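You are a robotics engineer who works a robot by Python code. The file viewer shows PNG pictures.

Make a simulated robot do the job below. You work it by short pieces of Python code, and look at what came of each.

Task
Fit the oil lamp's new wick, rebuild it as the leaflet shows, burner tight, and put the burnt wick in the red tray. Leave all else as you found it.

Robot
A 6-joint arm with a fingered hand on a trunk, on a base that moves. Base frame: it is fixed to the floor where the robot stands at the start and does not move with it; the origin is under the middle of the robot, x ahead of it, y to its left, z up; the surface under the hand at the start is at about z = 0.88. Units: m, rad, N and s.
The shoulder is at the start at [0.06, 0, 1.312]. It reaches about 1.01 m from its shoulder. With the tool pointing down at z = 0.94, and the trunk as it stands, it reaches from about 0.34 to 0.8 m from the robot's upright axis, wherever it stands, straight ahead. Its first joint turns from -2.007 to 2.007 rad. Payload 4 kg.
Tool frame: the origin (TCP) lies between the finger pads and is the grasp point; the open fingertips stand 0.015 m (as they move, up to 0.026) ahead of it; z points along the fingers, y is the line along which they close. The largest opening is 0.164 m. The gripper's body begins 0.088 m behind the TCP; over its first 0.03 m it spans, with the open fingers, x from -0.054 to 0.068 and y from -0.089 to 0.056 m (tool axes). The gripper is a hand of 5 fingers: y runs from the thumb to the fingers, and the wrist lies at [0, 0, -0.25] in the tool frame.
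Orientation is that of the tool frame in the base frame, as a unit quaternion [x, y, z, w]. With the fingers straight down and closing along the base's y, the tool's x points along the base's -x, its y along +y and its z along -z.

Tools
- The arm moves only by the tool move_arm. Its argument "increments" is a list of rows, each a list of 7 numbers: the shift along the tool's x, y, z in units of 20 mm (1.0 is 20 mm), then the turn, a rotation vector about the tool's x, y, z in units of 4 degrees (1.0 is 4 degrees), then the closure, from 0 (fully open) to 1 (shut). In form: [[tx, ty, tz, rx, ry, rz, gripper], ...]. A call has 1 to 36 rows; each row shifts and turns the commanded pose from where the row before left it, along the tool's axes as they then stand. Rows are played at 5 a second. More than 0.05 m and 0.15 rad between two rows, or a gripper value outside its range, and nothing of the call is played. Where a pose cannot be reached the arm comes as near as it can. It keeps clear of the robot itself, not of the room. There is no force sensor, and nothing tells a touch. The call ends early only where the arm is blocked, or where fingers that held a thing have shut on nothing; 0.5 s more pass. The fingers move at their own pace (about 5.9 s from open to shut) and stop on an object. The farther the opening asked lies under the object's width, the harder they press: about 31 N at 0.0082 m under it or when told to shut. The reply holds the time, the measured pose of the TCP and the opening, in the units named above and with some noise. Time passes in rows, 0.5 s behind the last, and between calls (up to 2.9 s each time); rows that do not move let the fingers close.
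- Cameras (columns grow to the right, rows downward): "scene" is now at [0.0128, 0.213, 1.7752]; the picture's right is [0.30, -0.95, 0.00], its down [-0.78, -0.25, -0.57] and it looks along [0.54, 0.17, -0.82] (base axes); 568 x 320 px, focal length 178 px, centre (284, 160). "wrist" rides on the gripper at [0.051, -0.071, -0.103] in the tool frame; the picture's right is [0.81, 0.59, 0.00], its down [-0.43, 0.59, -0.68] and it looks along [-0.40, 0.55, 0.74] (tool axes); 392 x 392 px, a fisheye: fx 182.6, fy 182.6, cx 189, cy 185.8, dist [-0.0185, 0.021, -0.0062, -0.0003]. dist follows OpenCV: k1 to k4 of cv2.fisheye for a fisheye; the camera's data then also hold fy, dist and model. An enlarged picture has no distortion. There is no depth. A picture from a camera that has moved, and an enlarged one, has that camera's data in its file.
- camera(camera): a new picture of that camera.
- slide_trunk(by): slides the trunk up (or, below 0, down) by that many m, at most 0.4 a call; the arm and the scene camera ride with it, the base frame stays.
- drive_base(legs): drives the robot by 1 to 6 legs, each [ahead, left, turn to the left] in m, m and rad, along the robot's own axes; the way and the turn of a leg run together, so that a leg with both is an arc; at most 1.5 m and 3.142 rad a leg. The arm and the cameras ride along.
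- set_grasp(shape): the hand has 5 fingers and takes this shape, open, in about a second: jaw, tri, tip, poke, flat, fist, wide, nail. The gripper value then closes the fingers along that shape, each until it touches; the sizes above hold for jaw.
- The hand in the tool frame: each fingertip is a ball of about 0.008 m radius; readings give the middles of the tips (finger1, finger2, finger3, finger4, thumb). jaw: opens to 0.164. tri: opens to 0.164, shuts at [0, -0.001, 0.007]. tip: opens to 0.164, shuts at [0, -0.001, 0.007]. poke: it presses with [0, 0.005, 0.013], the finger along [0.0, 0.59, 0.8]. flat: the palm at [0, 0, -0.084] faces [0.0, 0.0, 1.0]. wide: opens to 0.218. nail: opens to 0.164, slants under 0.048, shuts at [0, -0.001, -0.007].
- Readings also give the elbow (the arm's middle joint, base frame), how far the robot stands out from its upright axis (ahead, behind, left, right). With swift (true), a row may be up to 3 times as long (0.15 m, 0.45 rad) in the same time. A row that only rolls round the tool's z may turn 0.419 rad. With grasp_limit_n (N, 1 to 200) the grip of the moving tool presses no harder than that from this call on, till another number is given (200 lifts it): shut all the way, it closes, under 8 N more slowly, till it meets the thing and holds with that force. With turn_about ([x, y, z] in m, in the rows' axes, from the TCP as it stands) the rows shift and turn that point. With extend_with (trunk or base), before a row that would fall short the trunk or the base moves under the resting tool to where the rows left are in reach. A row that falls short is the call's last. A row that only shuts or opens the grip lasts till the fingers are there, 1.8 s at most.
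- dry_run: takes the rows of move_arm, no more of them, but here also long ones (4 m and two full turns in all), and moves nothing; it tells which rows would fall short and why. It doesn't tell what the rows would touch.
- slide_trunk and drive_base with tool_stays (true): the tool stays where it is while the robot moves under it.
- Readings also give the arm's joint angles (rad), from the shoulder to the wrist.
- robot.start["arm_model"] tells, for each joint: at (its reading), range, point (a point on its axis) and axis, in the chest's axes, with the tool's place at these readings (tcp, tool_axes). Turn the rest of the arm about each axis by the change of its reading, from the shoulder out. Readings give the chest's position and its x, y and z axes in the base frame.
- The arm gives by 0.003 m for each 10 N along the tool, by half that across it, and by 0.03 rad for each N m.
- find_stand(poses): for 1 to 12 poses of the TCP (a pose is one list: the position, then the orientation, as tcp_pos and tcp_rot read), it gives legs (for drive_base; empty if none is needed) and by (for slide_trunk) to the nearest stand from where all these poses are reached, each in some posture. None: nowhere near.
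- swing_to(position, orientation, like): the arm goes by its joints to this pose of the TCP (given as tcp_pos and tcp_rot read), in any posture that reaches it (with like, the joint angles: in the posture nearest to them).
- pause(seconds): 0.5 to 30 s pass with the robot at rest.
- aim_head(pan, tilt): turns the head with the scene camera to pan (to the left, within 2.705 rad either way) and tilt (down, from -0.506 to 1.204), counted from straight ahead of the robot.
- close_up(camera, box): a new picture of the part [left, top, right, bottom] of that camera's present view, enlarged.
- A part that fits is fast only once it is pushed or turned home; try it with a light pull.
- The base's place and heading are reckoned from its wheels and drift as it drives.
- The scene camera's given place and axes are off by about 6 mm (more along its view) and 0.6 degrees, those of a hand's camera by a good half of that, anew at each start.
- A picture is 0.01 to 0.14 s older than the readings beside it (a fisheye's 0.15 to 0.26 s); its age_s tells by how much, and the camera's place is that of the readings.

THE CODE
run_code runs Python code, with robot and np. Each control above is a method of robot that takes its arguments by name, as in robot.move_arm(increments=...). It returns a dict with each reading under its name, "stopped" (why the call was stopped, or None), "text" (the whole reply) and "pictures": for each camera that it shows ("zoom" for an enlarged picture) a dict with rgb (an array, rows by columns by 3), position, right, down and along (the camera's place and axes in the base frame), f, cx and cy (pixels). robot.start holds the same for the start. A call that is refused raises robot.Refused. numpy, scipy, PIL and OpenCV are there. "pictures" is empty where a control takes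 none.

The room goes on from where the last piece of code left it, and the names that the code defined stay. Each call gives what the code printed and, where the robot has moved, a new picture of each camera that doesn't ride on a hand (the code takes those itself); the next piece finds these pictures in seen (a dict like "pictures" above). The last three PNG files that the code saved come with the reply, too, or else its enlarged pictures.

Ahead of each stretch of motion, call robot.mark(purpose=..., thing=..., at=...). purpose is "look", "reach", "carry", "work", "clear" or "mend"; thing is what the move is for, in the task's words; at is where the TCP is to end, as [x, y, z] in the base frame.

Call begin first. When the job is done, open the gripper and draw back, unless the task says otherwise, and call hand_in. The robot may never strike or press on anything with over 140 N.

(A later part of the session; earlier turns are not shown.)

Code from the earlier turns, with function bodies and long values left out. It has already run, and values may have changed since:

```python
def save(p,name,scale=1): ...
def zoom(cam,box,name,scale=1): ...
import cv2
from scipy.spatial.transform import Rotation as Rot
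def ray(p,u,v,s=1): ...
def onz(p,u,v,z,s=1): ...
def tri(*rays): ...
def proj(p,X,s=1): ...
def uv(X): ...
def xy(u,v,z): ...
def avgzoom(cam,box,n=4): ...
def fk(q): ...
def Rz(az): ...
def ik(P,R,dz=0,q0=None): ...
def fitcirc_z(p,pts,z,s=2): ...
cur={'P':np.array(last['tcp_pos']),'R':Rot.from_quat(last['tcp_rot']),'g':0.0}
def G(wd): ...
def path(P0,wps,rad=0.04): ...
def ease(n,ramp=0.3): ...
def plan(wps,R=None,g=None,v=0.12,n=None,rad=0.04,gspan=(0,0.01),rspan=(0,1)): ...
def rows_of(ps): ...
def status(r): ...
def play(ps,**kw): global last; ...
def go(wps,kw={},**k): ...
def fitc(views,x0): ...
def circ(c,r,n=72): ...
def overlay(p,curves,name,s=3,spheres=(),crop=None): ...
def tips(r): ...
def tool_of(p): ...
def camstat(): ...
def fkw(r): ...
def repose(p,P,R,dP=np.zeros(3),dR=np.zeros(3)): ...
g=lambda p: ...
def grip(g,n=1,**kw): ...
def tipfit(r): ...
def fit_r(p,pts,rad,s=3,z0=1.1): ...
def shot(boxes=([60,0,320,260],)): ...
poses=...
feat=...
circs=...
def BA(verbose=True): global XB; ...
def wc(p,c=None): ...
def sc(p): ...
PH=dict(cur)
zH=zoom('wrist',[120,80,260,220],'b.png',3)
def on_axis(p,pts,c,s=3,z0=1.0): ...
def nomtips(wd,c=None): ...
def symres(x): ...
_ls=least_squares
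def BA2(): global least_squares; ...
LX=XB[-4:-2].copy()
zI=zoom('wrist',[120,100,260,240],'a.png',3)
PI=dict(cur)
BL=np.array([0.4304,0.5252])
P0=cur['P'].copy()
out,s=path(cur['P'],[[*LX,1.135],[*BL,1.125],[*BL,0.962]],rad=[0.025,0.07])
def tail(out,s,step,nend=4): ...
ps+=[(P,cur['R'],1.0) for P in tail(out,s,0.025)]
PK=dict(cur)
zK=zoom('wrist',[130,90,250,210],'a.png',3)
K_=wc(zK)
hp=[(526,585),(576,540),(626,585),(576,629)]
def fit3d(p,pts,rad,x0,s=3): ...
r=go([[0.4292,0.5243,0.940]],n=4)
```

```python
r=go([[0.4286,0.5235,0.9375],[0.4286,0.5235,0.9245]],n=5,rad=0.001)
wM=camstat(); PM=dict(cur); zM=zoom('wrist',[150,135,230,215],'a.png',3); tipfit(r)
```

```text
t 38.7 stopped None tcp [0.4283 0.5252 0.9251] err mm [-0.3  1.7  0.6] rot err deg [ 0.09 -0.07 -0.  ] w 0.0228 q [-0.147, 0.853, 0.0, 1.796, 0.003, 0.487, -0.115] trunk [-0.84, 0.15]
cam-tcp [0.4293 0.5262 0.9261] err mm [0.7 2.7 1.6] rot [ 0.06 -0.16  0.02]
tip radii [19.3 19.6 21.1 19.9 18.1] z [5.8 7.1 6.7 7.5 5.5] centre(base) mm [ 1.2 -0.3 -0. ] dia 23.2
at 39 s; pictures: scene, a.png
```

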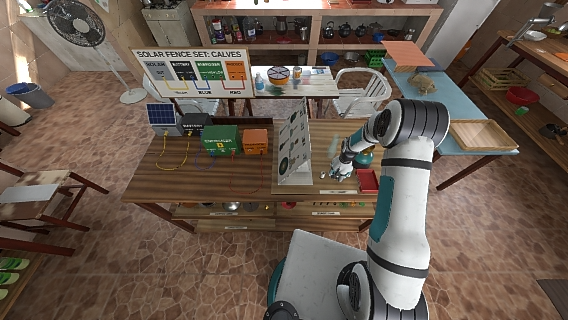

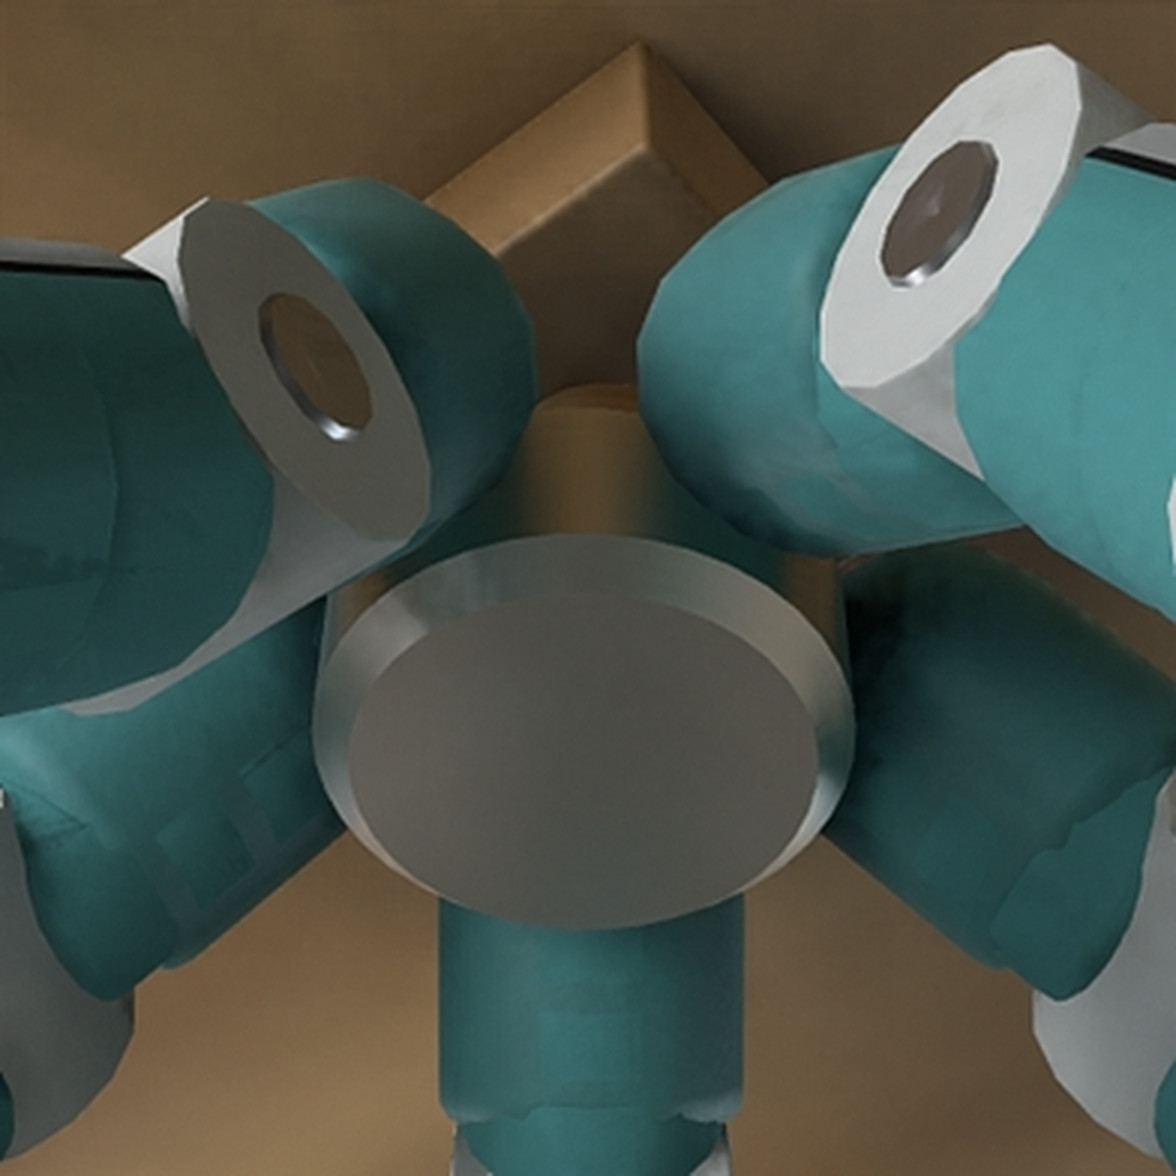

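```python
robot.mark(purpose='clear',thing='flame spreader',at=[0.4286,0.5235,1.0])
r=grip(G(0.044),1)
zN=zoom('wrist',[150,135,230,215],'c.png',2); PN=dict(cur)
LX=np.array([0.5862,0.4085])
robot.mark(purpose='reach',thing='burner',at=[*LX,1.0415])
ps=plan([[0.4286,0.5235,1.12],[*LX,1.125],[*LX,1.085]],R=Rz(-15),g=G(0.082),gspan=(0.2,0.7),rspan=(0.12,0.97),n=28,rad=[0.09,0.03])
rw=np.array(rows_of(ps));print(np.abs(rw[:,5]).max()*4)
if np.abs(rw[:,5]).max()*4>8.5: ps=plan([[0.4286,0.5235,1.12],[*LX,1.125],[*LX,1.085]],R=Rz(-15),g=G(0.082),gspan=(0.2,0.7),rspan=(0.1,1),n=30,rad=[0.09,0.03])
r=play(ps)
wO=camstat(); PO=dict(cur); zO=zoom('wrist',[110,80,270,240],'a.png',3); save(wO,'b.png',3)
```

```text
t 40.0 stopped None tcp [0.4285 0.5248 0.9249] err mm [-0.1  1.3  0.4] rot err deg [ 0. -0. -0.] w 0.0427 q [-0.147, 0.857, 0.0, 1.792, 0.002, 0.49, -0.113] trunk [-0.84, 0.15]
9.396562058935473
t 46.3 stopped None tcp [0.5862 0.4107 1.0847] err mm [ 0.   2.2 -0.3] rot err deg [-0.03  0.16  0.25] w 0.0803 q [0.059, 0.89, 0.0, 1.203, -0.002, 1.049, 2.733] trunk [-0.84, 0.15]
cam-tcp [0.5849 0.4102 1.0852] err mm [-1.3  1.7  0.2] rot [-0.23  0.22  0.26]
at 46 s; pictures: scene, c.png, a.png, b.png
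```

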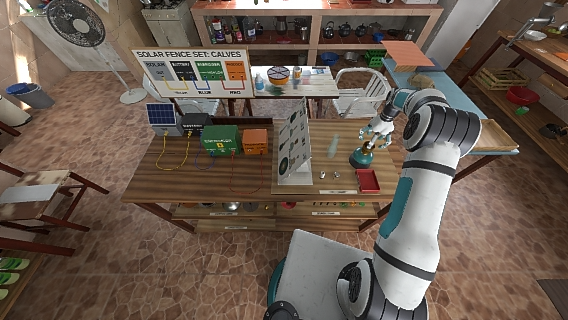

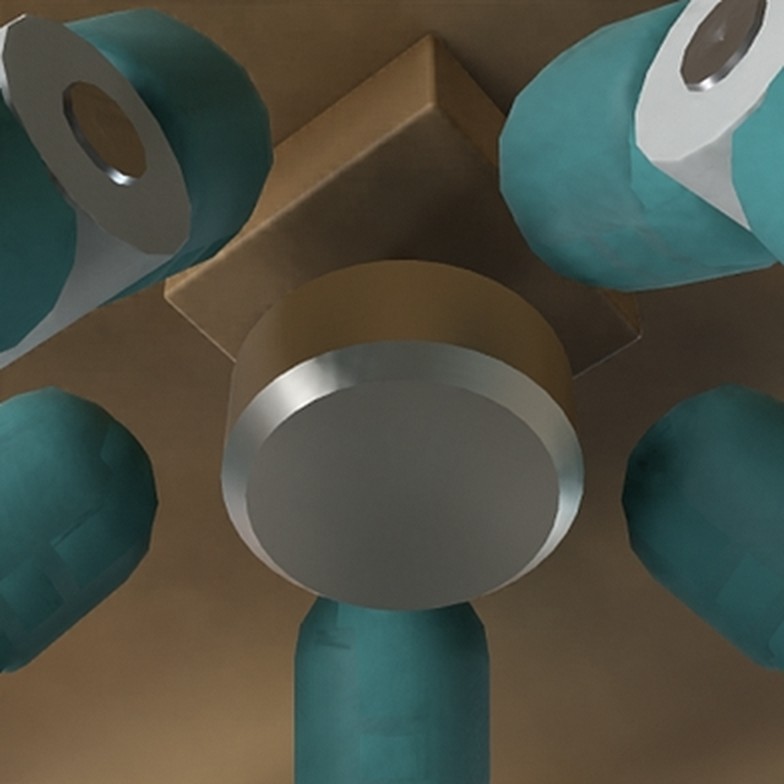

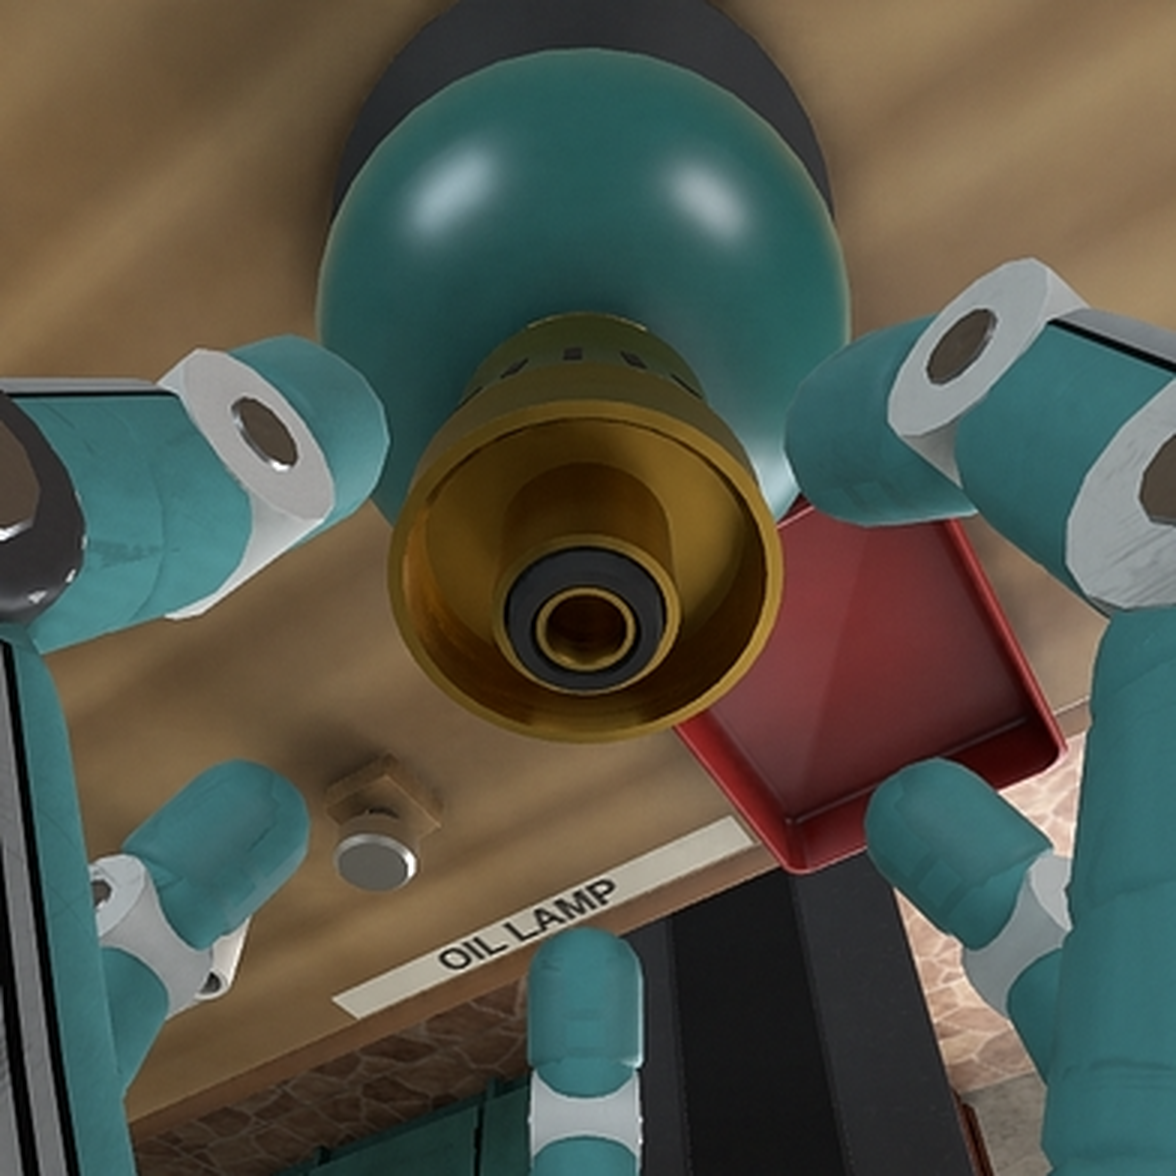

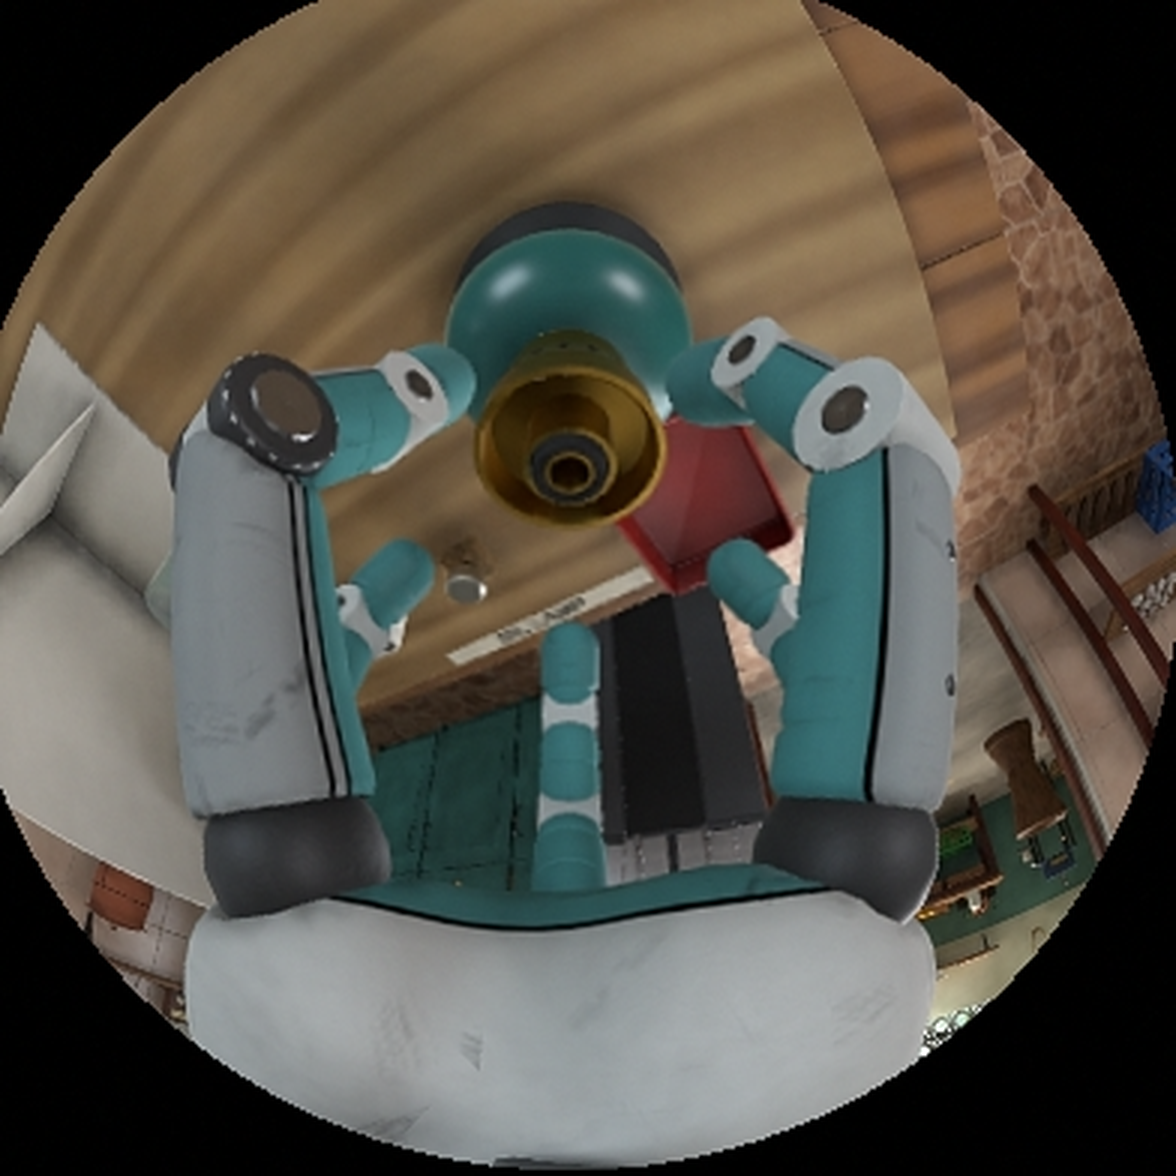

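```python
poses['O']=(PO['P']+[0,0.0005,0],Rot.from_rotvec(np.radians([-0.1,0.15,0.25]))*PO['R'],0.0006)
poses['I']=(PI['P']+[0,0.0005,0],PI['R'],0.0007)
poses['K']=(PK['P']+[0,0.0005,0],PK['R'],0.0007)
poses['H']=(PH['P'],PH['R'],0.0006)
feat['hole'].append(('K',zK,3,576,585))
feat['labFL'].append(('O',zO,3,332,998));feat['labNL'].append(('O',zO,3,357,1020));feat['labFR'].append(('O',zO,3,732,816));feat['labNR'].append(('O',zO,3,755,845));feat['plateFR'].append(('O',wO,3,38,322));feat['wick'].append(('O',zO,3,203,984));feat['peg'].append(('I',zI,3,753,1057))
sp=circs.pop('spreader'); sp[0].append(('I',zI,3,[(433,708),(574,604),(716,708)]))
rimO=[(389,575),(587,399),(784,575),(587,744),(447,450),(727,450),(447,696),(727,696)]
circs['rim']=([('O',zO,3,rimO[:4]),('H',zH,3,[(383,510),(470,425),(581,392),(700,428),(778,510),(415,708),(465,750),(700,750),(750,712)]),('I',zI,3,[(574,305),(333,607),(830,590)])],[.586,.408,1.043,.03])
circs['spreader']=sp
camf=BA2()
zO2=zoom('wrist',[145,95,235,185],'a.png',3)
zOs=robot.close_up(camera='scene',box=[345,125,400,165])['pictures']['zoom']
c=XB[-8:-4]
overlay(sc(zOs),[circ([c[0],c[1],z_],r_,40) for z_,r_ in [(c[2],c[3]),(1.03,0.03),(1.0,0.022)]],'b.png',3)
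```

```text
hole [0.43   0.5249 0.9056] 0.8
wick [0.4043 0.6006 0.9443] 1.2
plate [0.343  0.6365 0.8959] 0.8
gusset [0.4184 0.6749 0.8965] 1.4
labFL [0.3229 0.5946 0.8942] 1.5
labFR [0.3872 0.405  0.894 ] 0.7
labNL [0.3063 0.5895 0.8937] 1.2
labNR [0.3705 0.3992 0.8934] 1.1
board [0.3292 0.6752 1.1602] 0.2
peg [0.9001 0.3558 0.9028] 1.1
matNR [0.4484 0.1546 0.895 ] 0.4
plateFR [0.7432 0.7732 0.8928] 0.9
chimtop [0.5853 0.4088 1.1996 0.0185] 1.7
rim [0.5859 0.4086 1.0437 0.0301] 1.4
spreader [0.5856 0.4086 1.0718 0.0142] 1.1
handeye mm [ 1.7 -1.6  0.2] +- [0.4 0.5 2.8] deg [-0.13 -0.34  0.08] scene [ 6.4 -3.1  0.8] [-0.13  0.2  -0.01] sd feat [0.5 0.4 3. ]
W1 [-0.7 -1.2 -0.7] [-0.02  0.01  0.01] | A [ 0.5  1.4 -0.4] [ 0.03 -0.03 -0.06] | B [-0.1 -0.6  0.2] [ 0.01 -0.01  0.  ] | D [ 0.  -0.2 -0. ] [-0.03 -0.01  0.  ] | E [0.1 0.5 0.7] [0.03 0.01 0.  ] | H [-0.7 -0.4  0.5] [-0.02  0.02 -0.04] | O [ 0.2 -0.1 -0.1] [-0.03 -0.01  0.05] | I [-0.1  0.1 -1.2] [-0.   -0.    0.01] | K [-0.  0. -0.] [ 0.  0. -0.] |
at 46 s; pictures: a.png, b.png
```

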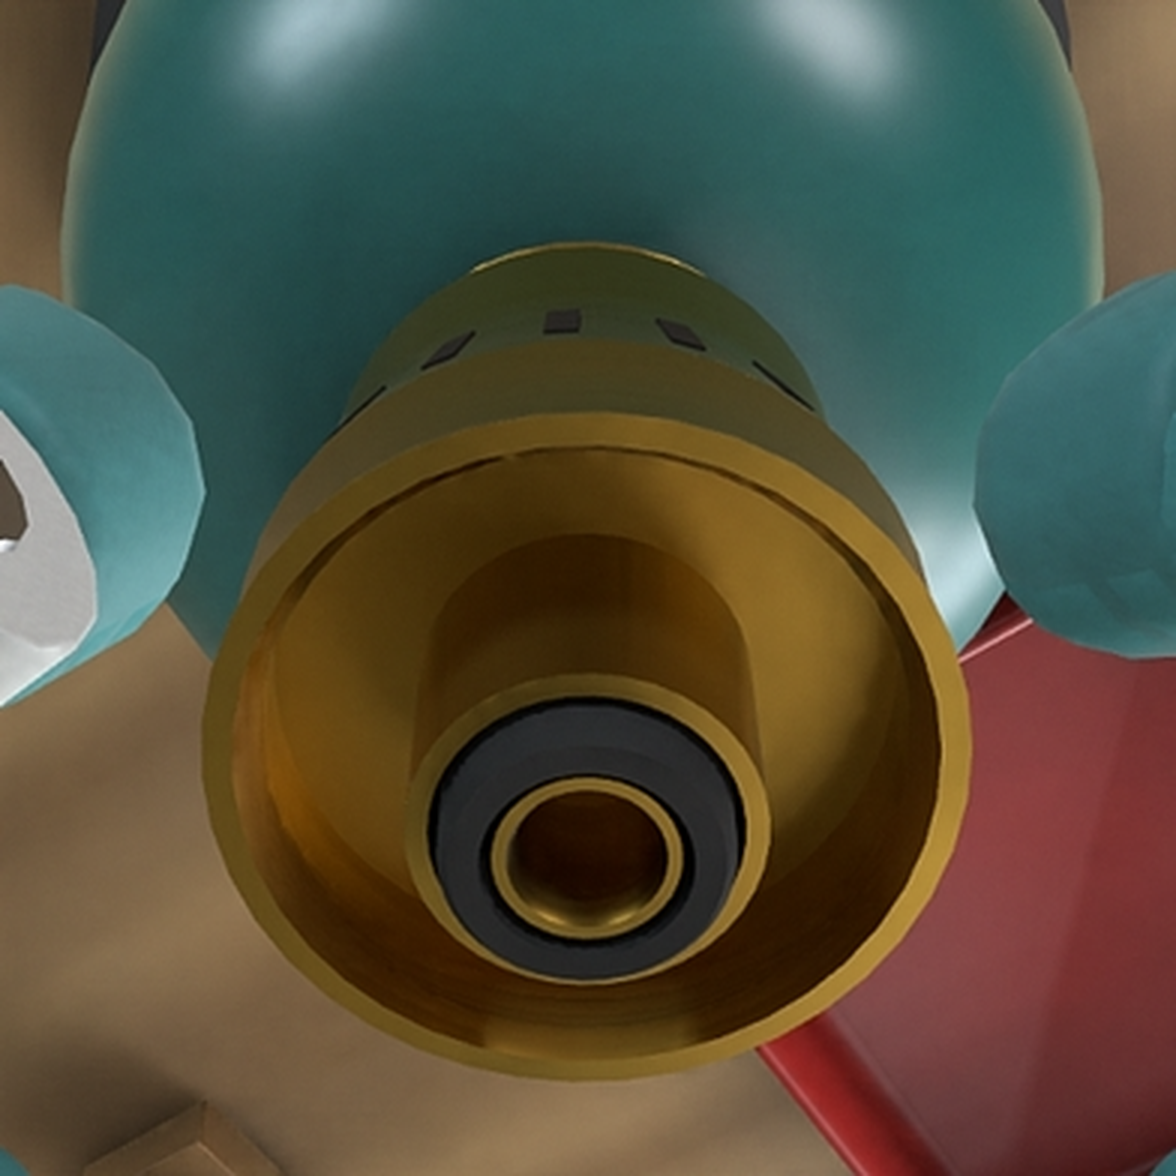

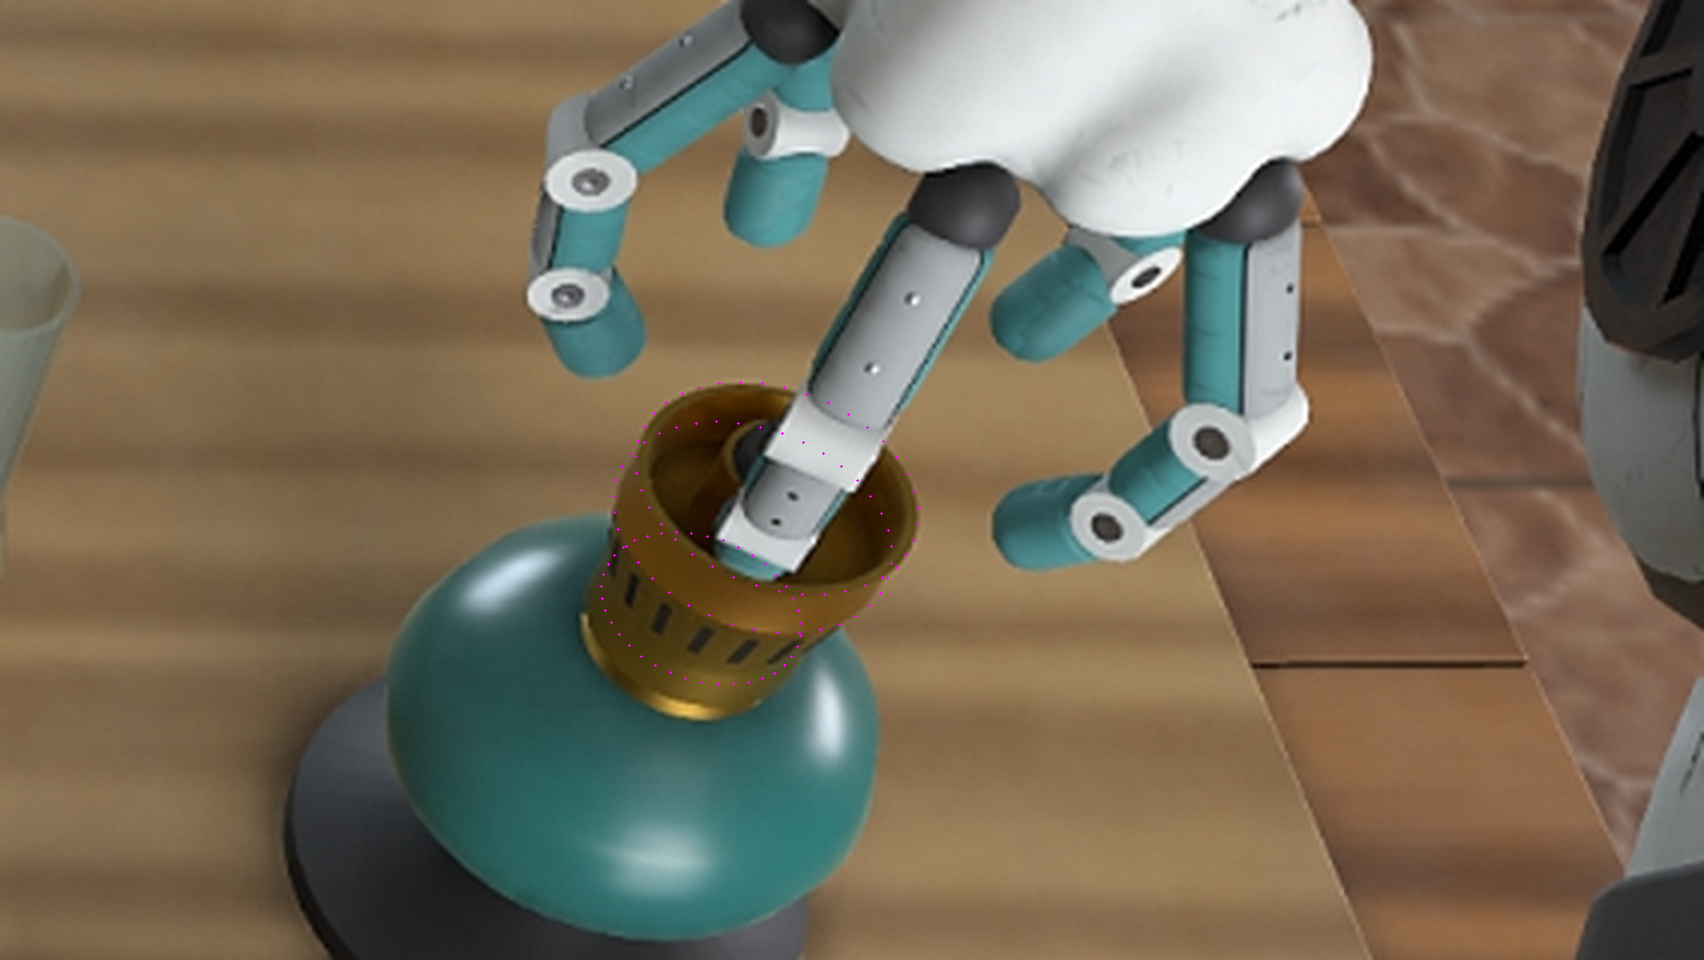

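```python
O2=camf('O',zO2); LX=np.array([0.5858,0.4086])
for n,p_ in [('rim',[(202,750),(586,412),(972,750),(586,1081)]),('rim in',[(233,750),(586,446),(942,750)]),('tube',[(491,858),(587,778),(684,858),(587,939)]),('tube in',[(505,858),(587,790),(670,858)]),('wick',[(443,862),(587,744),(730,862),(587,980)]),('wick in',[(480,858),(587,772),(695,858),(587,948)]),('sleeve',[(408,828),(590,673),(771,828),(590,985)]),('sleeve in',[(427,832),(587,697),(748,832)]),('floor',[(430,640),(590,533),(748,640)])]: print(n,on_axis(O2,p_,LX,3,1.05))
robot.mark(purpose='reach',thing='burner',at=[0.5858,0.408,1.0425])
r=go([[0.5858,0.408,1.0425]],g=G(0.071),n=6)
zP=zoom('wrist',[110,80,270,240],'a.png',3); PP=dict(cur)
r=grip(1.0,1,grasp_limit_n=30); tipfit(r)
wQ=camstat(); zQ=zoom('wrist',[110,80,270,240],'b.png',3); SB=[345,130,395,172]; zQs=zoom('scene',SB,'c.png',3)
```

```text
rim [1.0437 0.03  ]
rim in [1.0438 0.0276]
tube [1.0539 0.0072]
tube in [1.0539 0.0062]
wick [1.0547 0.0106]
wick in [1.0542 0.0079]
sleeve [1.0509 0.0139]
sleeve in [1.0511 0.0122]
floor [1.0285 0.0138]
t 47.9 stopped None tcp [0.5861 0.4097 1.0426] err mm [0.3 1.7 0.1] rot err deg [-0.03  0.16  0.34] w 0.0702 q [0.061, 0.951, 0.0, 1.208, -0.003, 0.983, 2.73] trunk [-0.84, 0.15]
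t 49.9 stopped None tcp [0.586  0.4091 1.0411] err mm [ 0.2  1.1 -1.4] rot err deg [-0.09  0.07  0.5 ] w 0.054 q [0.061, 0.949, 0.0, 1.211, -0.002, 0.979, 2.728] trunk [-0.84, 0.15]
tip radii [33.6 33.4 33.3 32.5 33. ] z [5.3 5.1 5.  6.1 5.5] centre(base) mm [-0.1 -0.5  0. ] dia 50.3
cam-tcp [0.5865 0.4102 1.0406] err mm [ 0.7  2.2 -1.9] rot [-0.09  0.09  0.37]
at 50 s; pictures: scene, a.png, b.png, c.png
```

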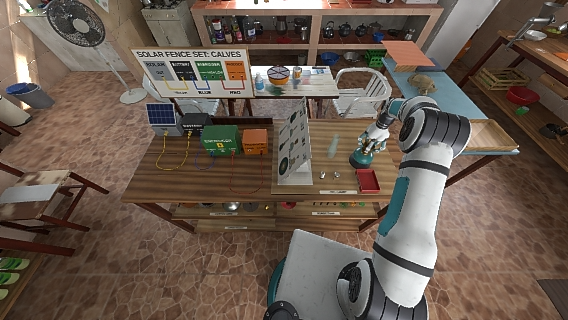

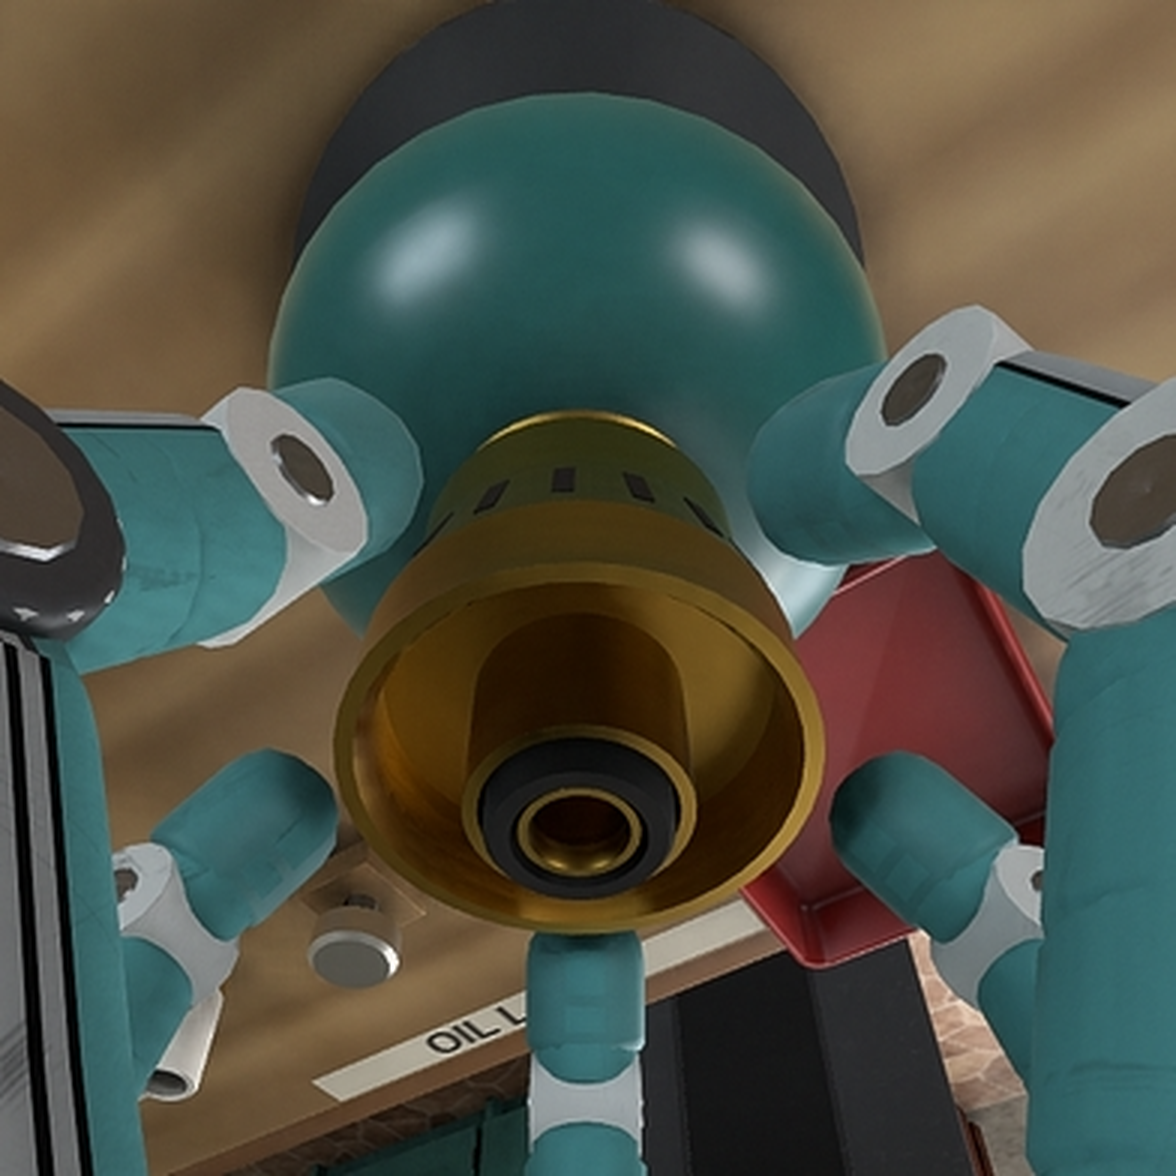

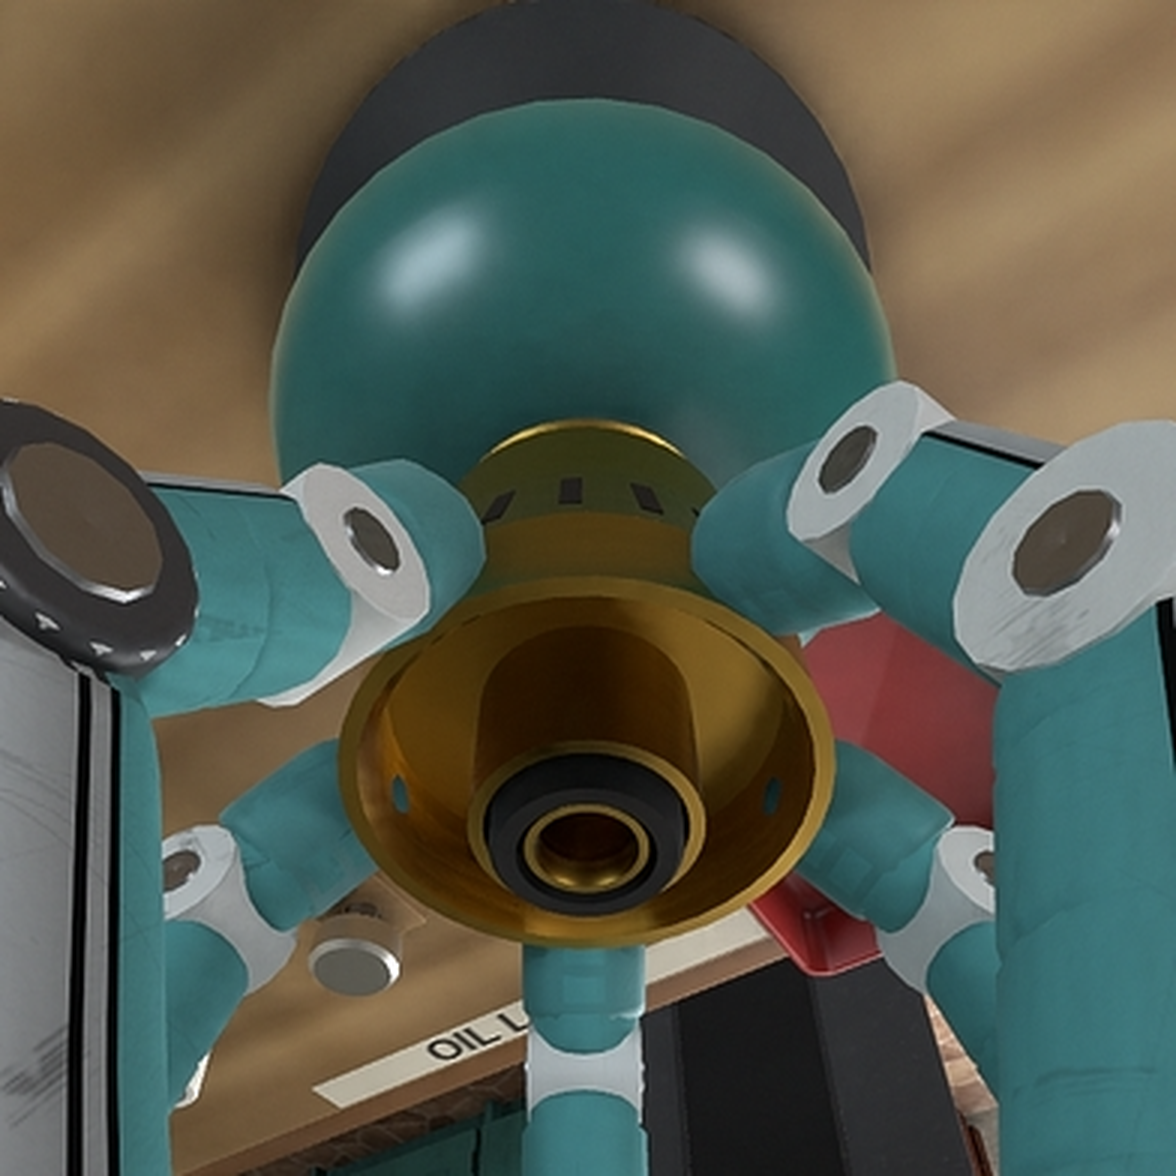

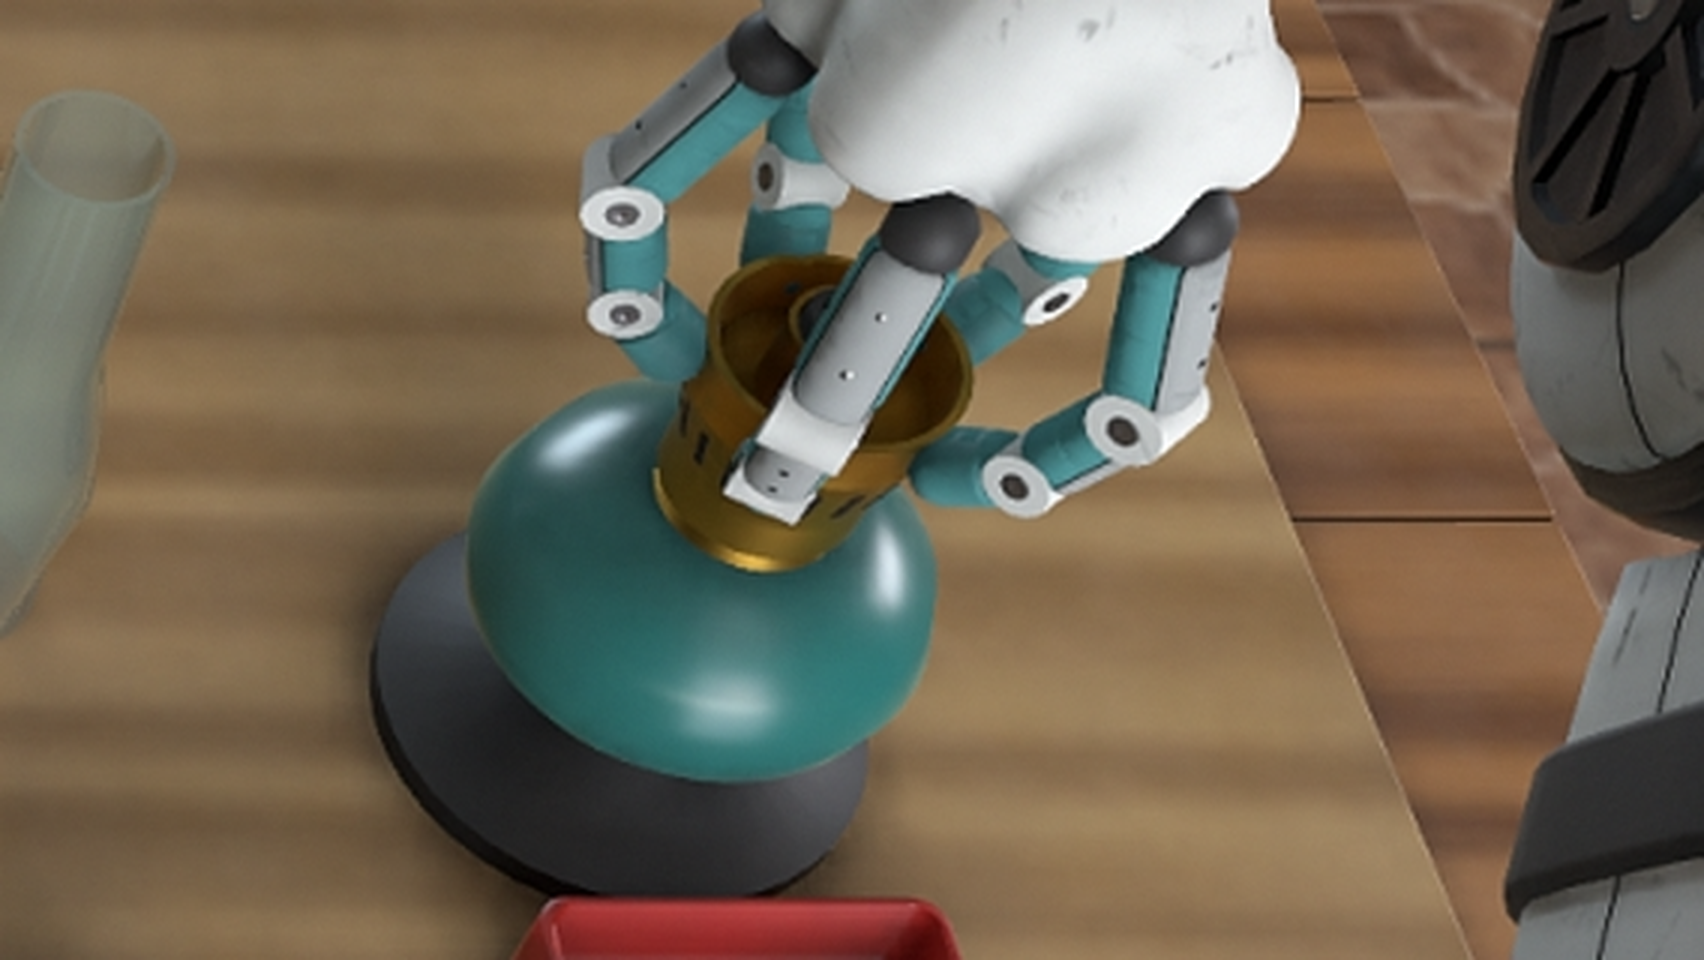

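```python
_rows_of=rows_of
def rows_of(ps): return [[round(x,7)+0.0 for x in r_] for r_ in _rows_of(ps)]
AZ=[-15.0]
def turn(deg,dz=0.0,n=None,**kw):
    if n is None: n=int(np.ceil(abs(deg)/(5.8 if dz else 12)))
    ps=[(cur['P']+[0,0,dz*e],Rz(AZ[0]+deg*e),cur['g']) for e in ease(n,0.25)]
    r=play(ps,**kw); AZ[0]+=deg; return r
robot.mark(purpose='work',thing='burner',at=[0.5858,0.408,1.043])
r=turn(100,n=10); tipfit(r)
wR=camstat(); PR=dict(cur); zR=zoom('wrist',[110,80,270,240],'a.png',3); zRs=zoom('scene',SB,'b.png',3)
```

```text
t 52.3 stopped None tcp [0.5872 0.4087 1.0414] err mm [ 1.4  0.7 -1.1] rot err deg [0.11 0.03 0.05] w 0.0538 q [0.063, 0.949, 0.0, 1.211, 0.002, 0.981, 0.984] trunk [-0.84, 0.15]
tip radii [33.6 34.3 33.3 33.2 33. ] z [5.3 4.3 5.  6.1 5.5] centre(base) mm [ 0.5 -0.2  0. ] dia 51.0
cam-tcp [0.5865 0.4103 1.0425] err mm [0.7 2.3 0. ] rot [-0.01  0.14  0.22]
at 52 s; pictures: scene, a.png, b.png
```

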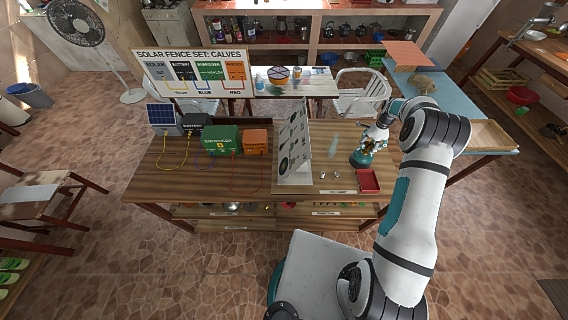

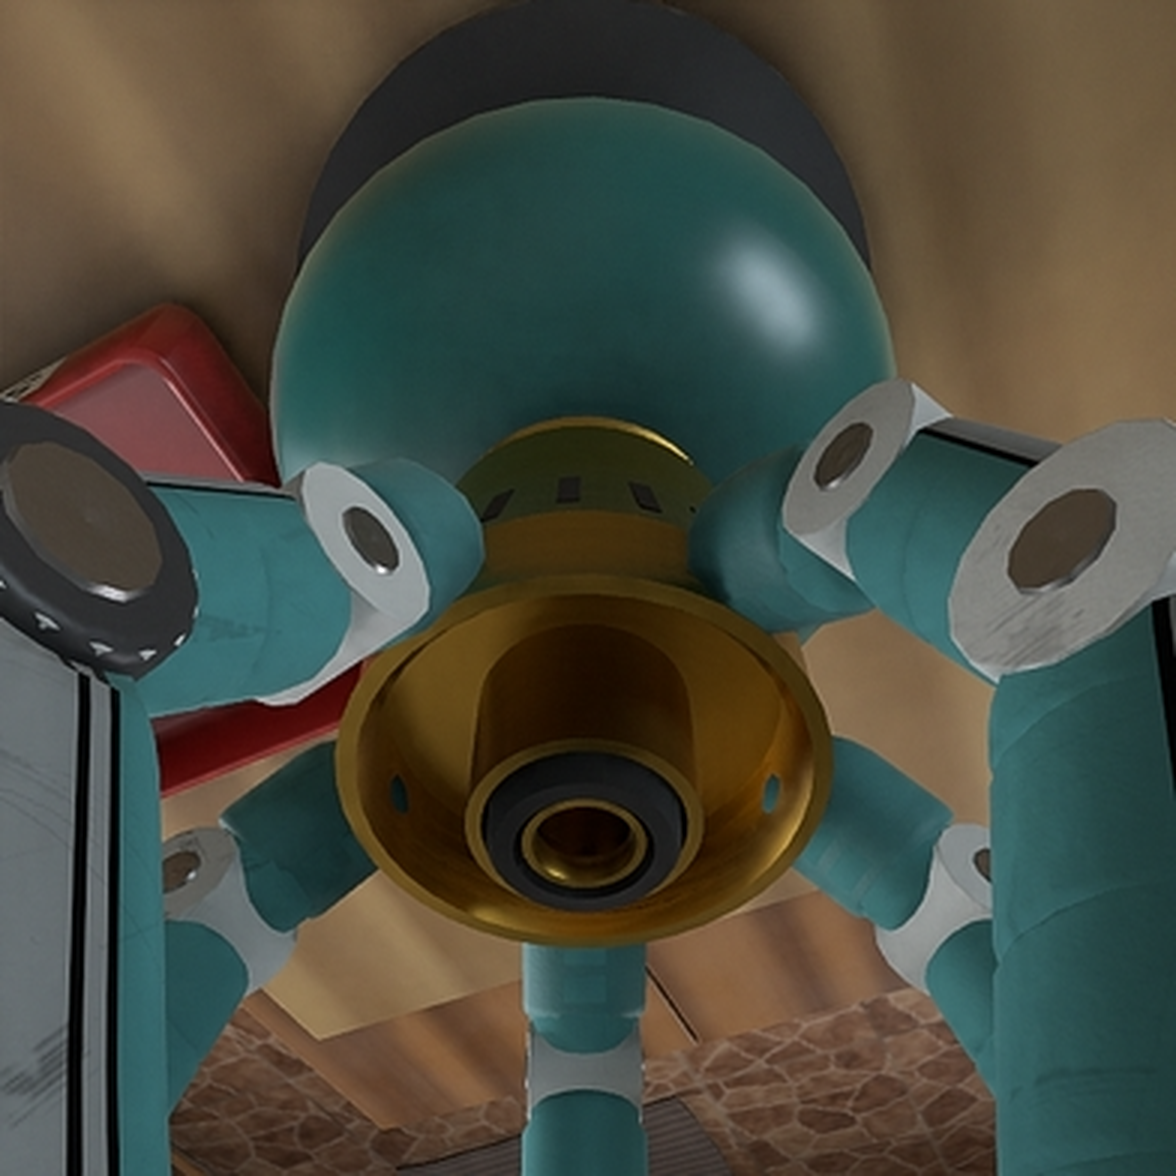

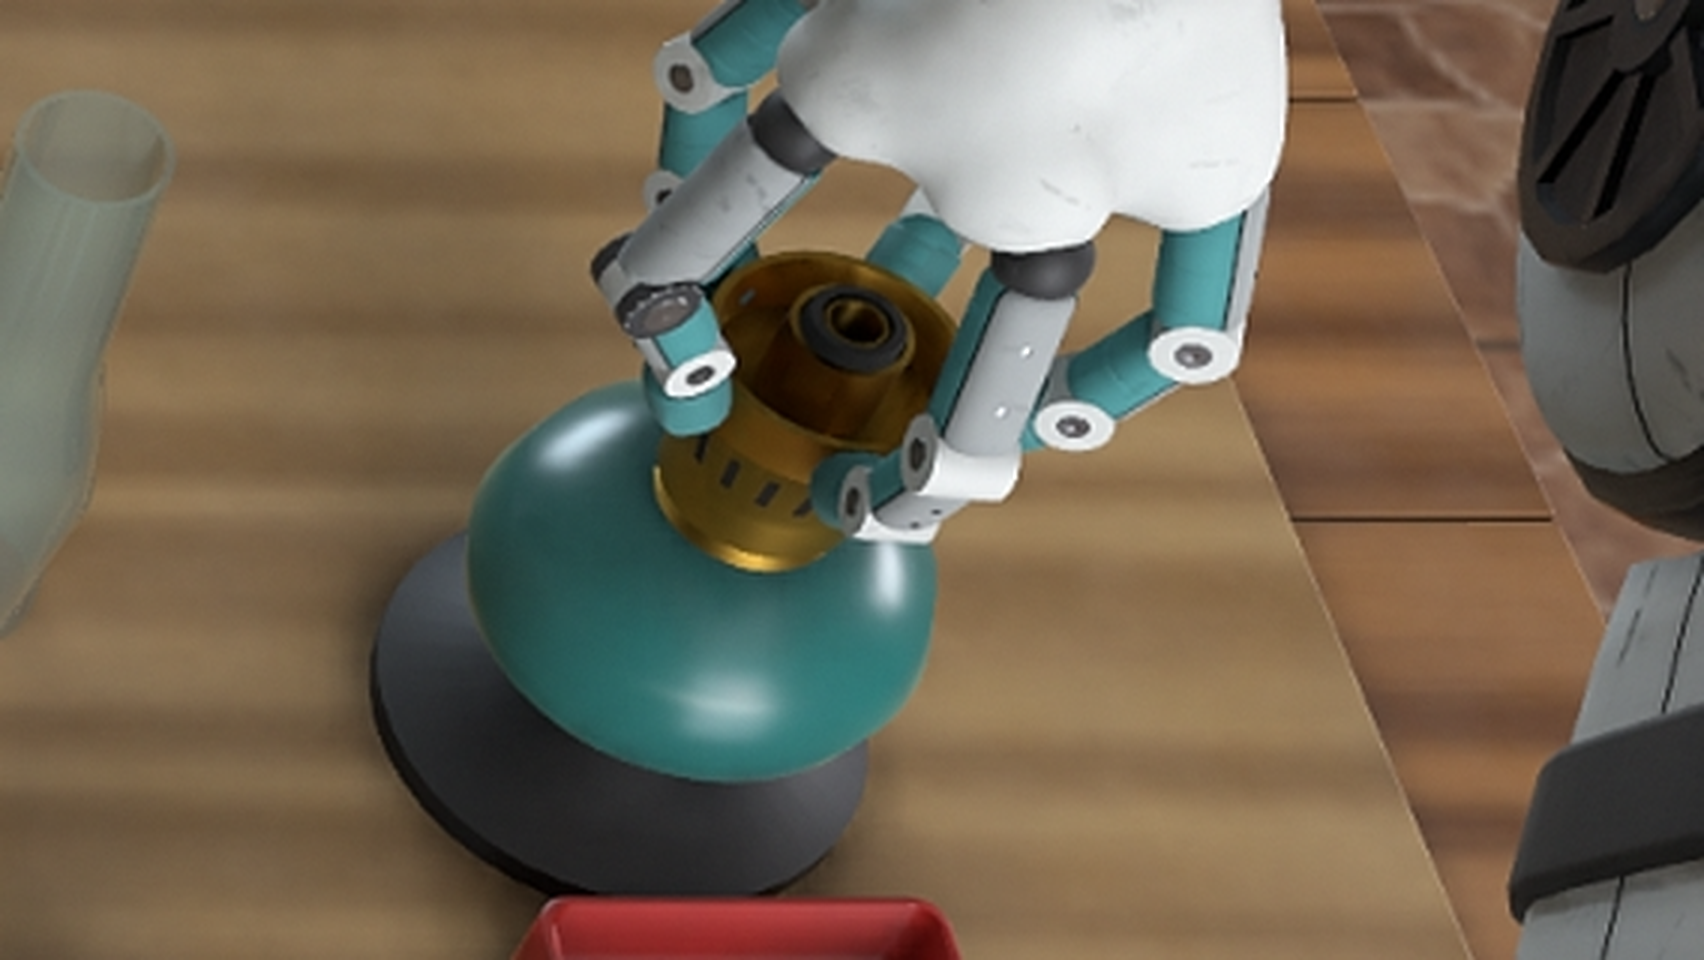

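```python
def diff(a,b,name,k=4):
    A=cv2.GaussianBlur(a['rgb'].astype(np.float32),(0,0),0.7);B=cv2.GaussianBlur(b['rgb'].astype(np.float32),(0,0),0.7)
    save({'rgb':np.clip(128+k*(A-B),0,255).astype(np.uint8)},name,3)
diff(zQs,zRs,'a.png'); diff(zQ,zR,'b.png',2)
```

```text
at 52 s; pictures: a.png, b.png
```

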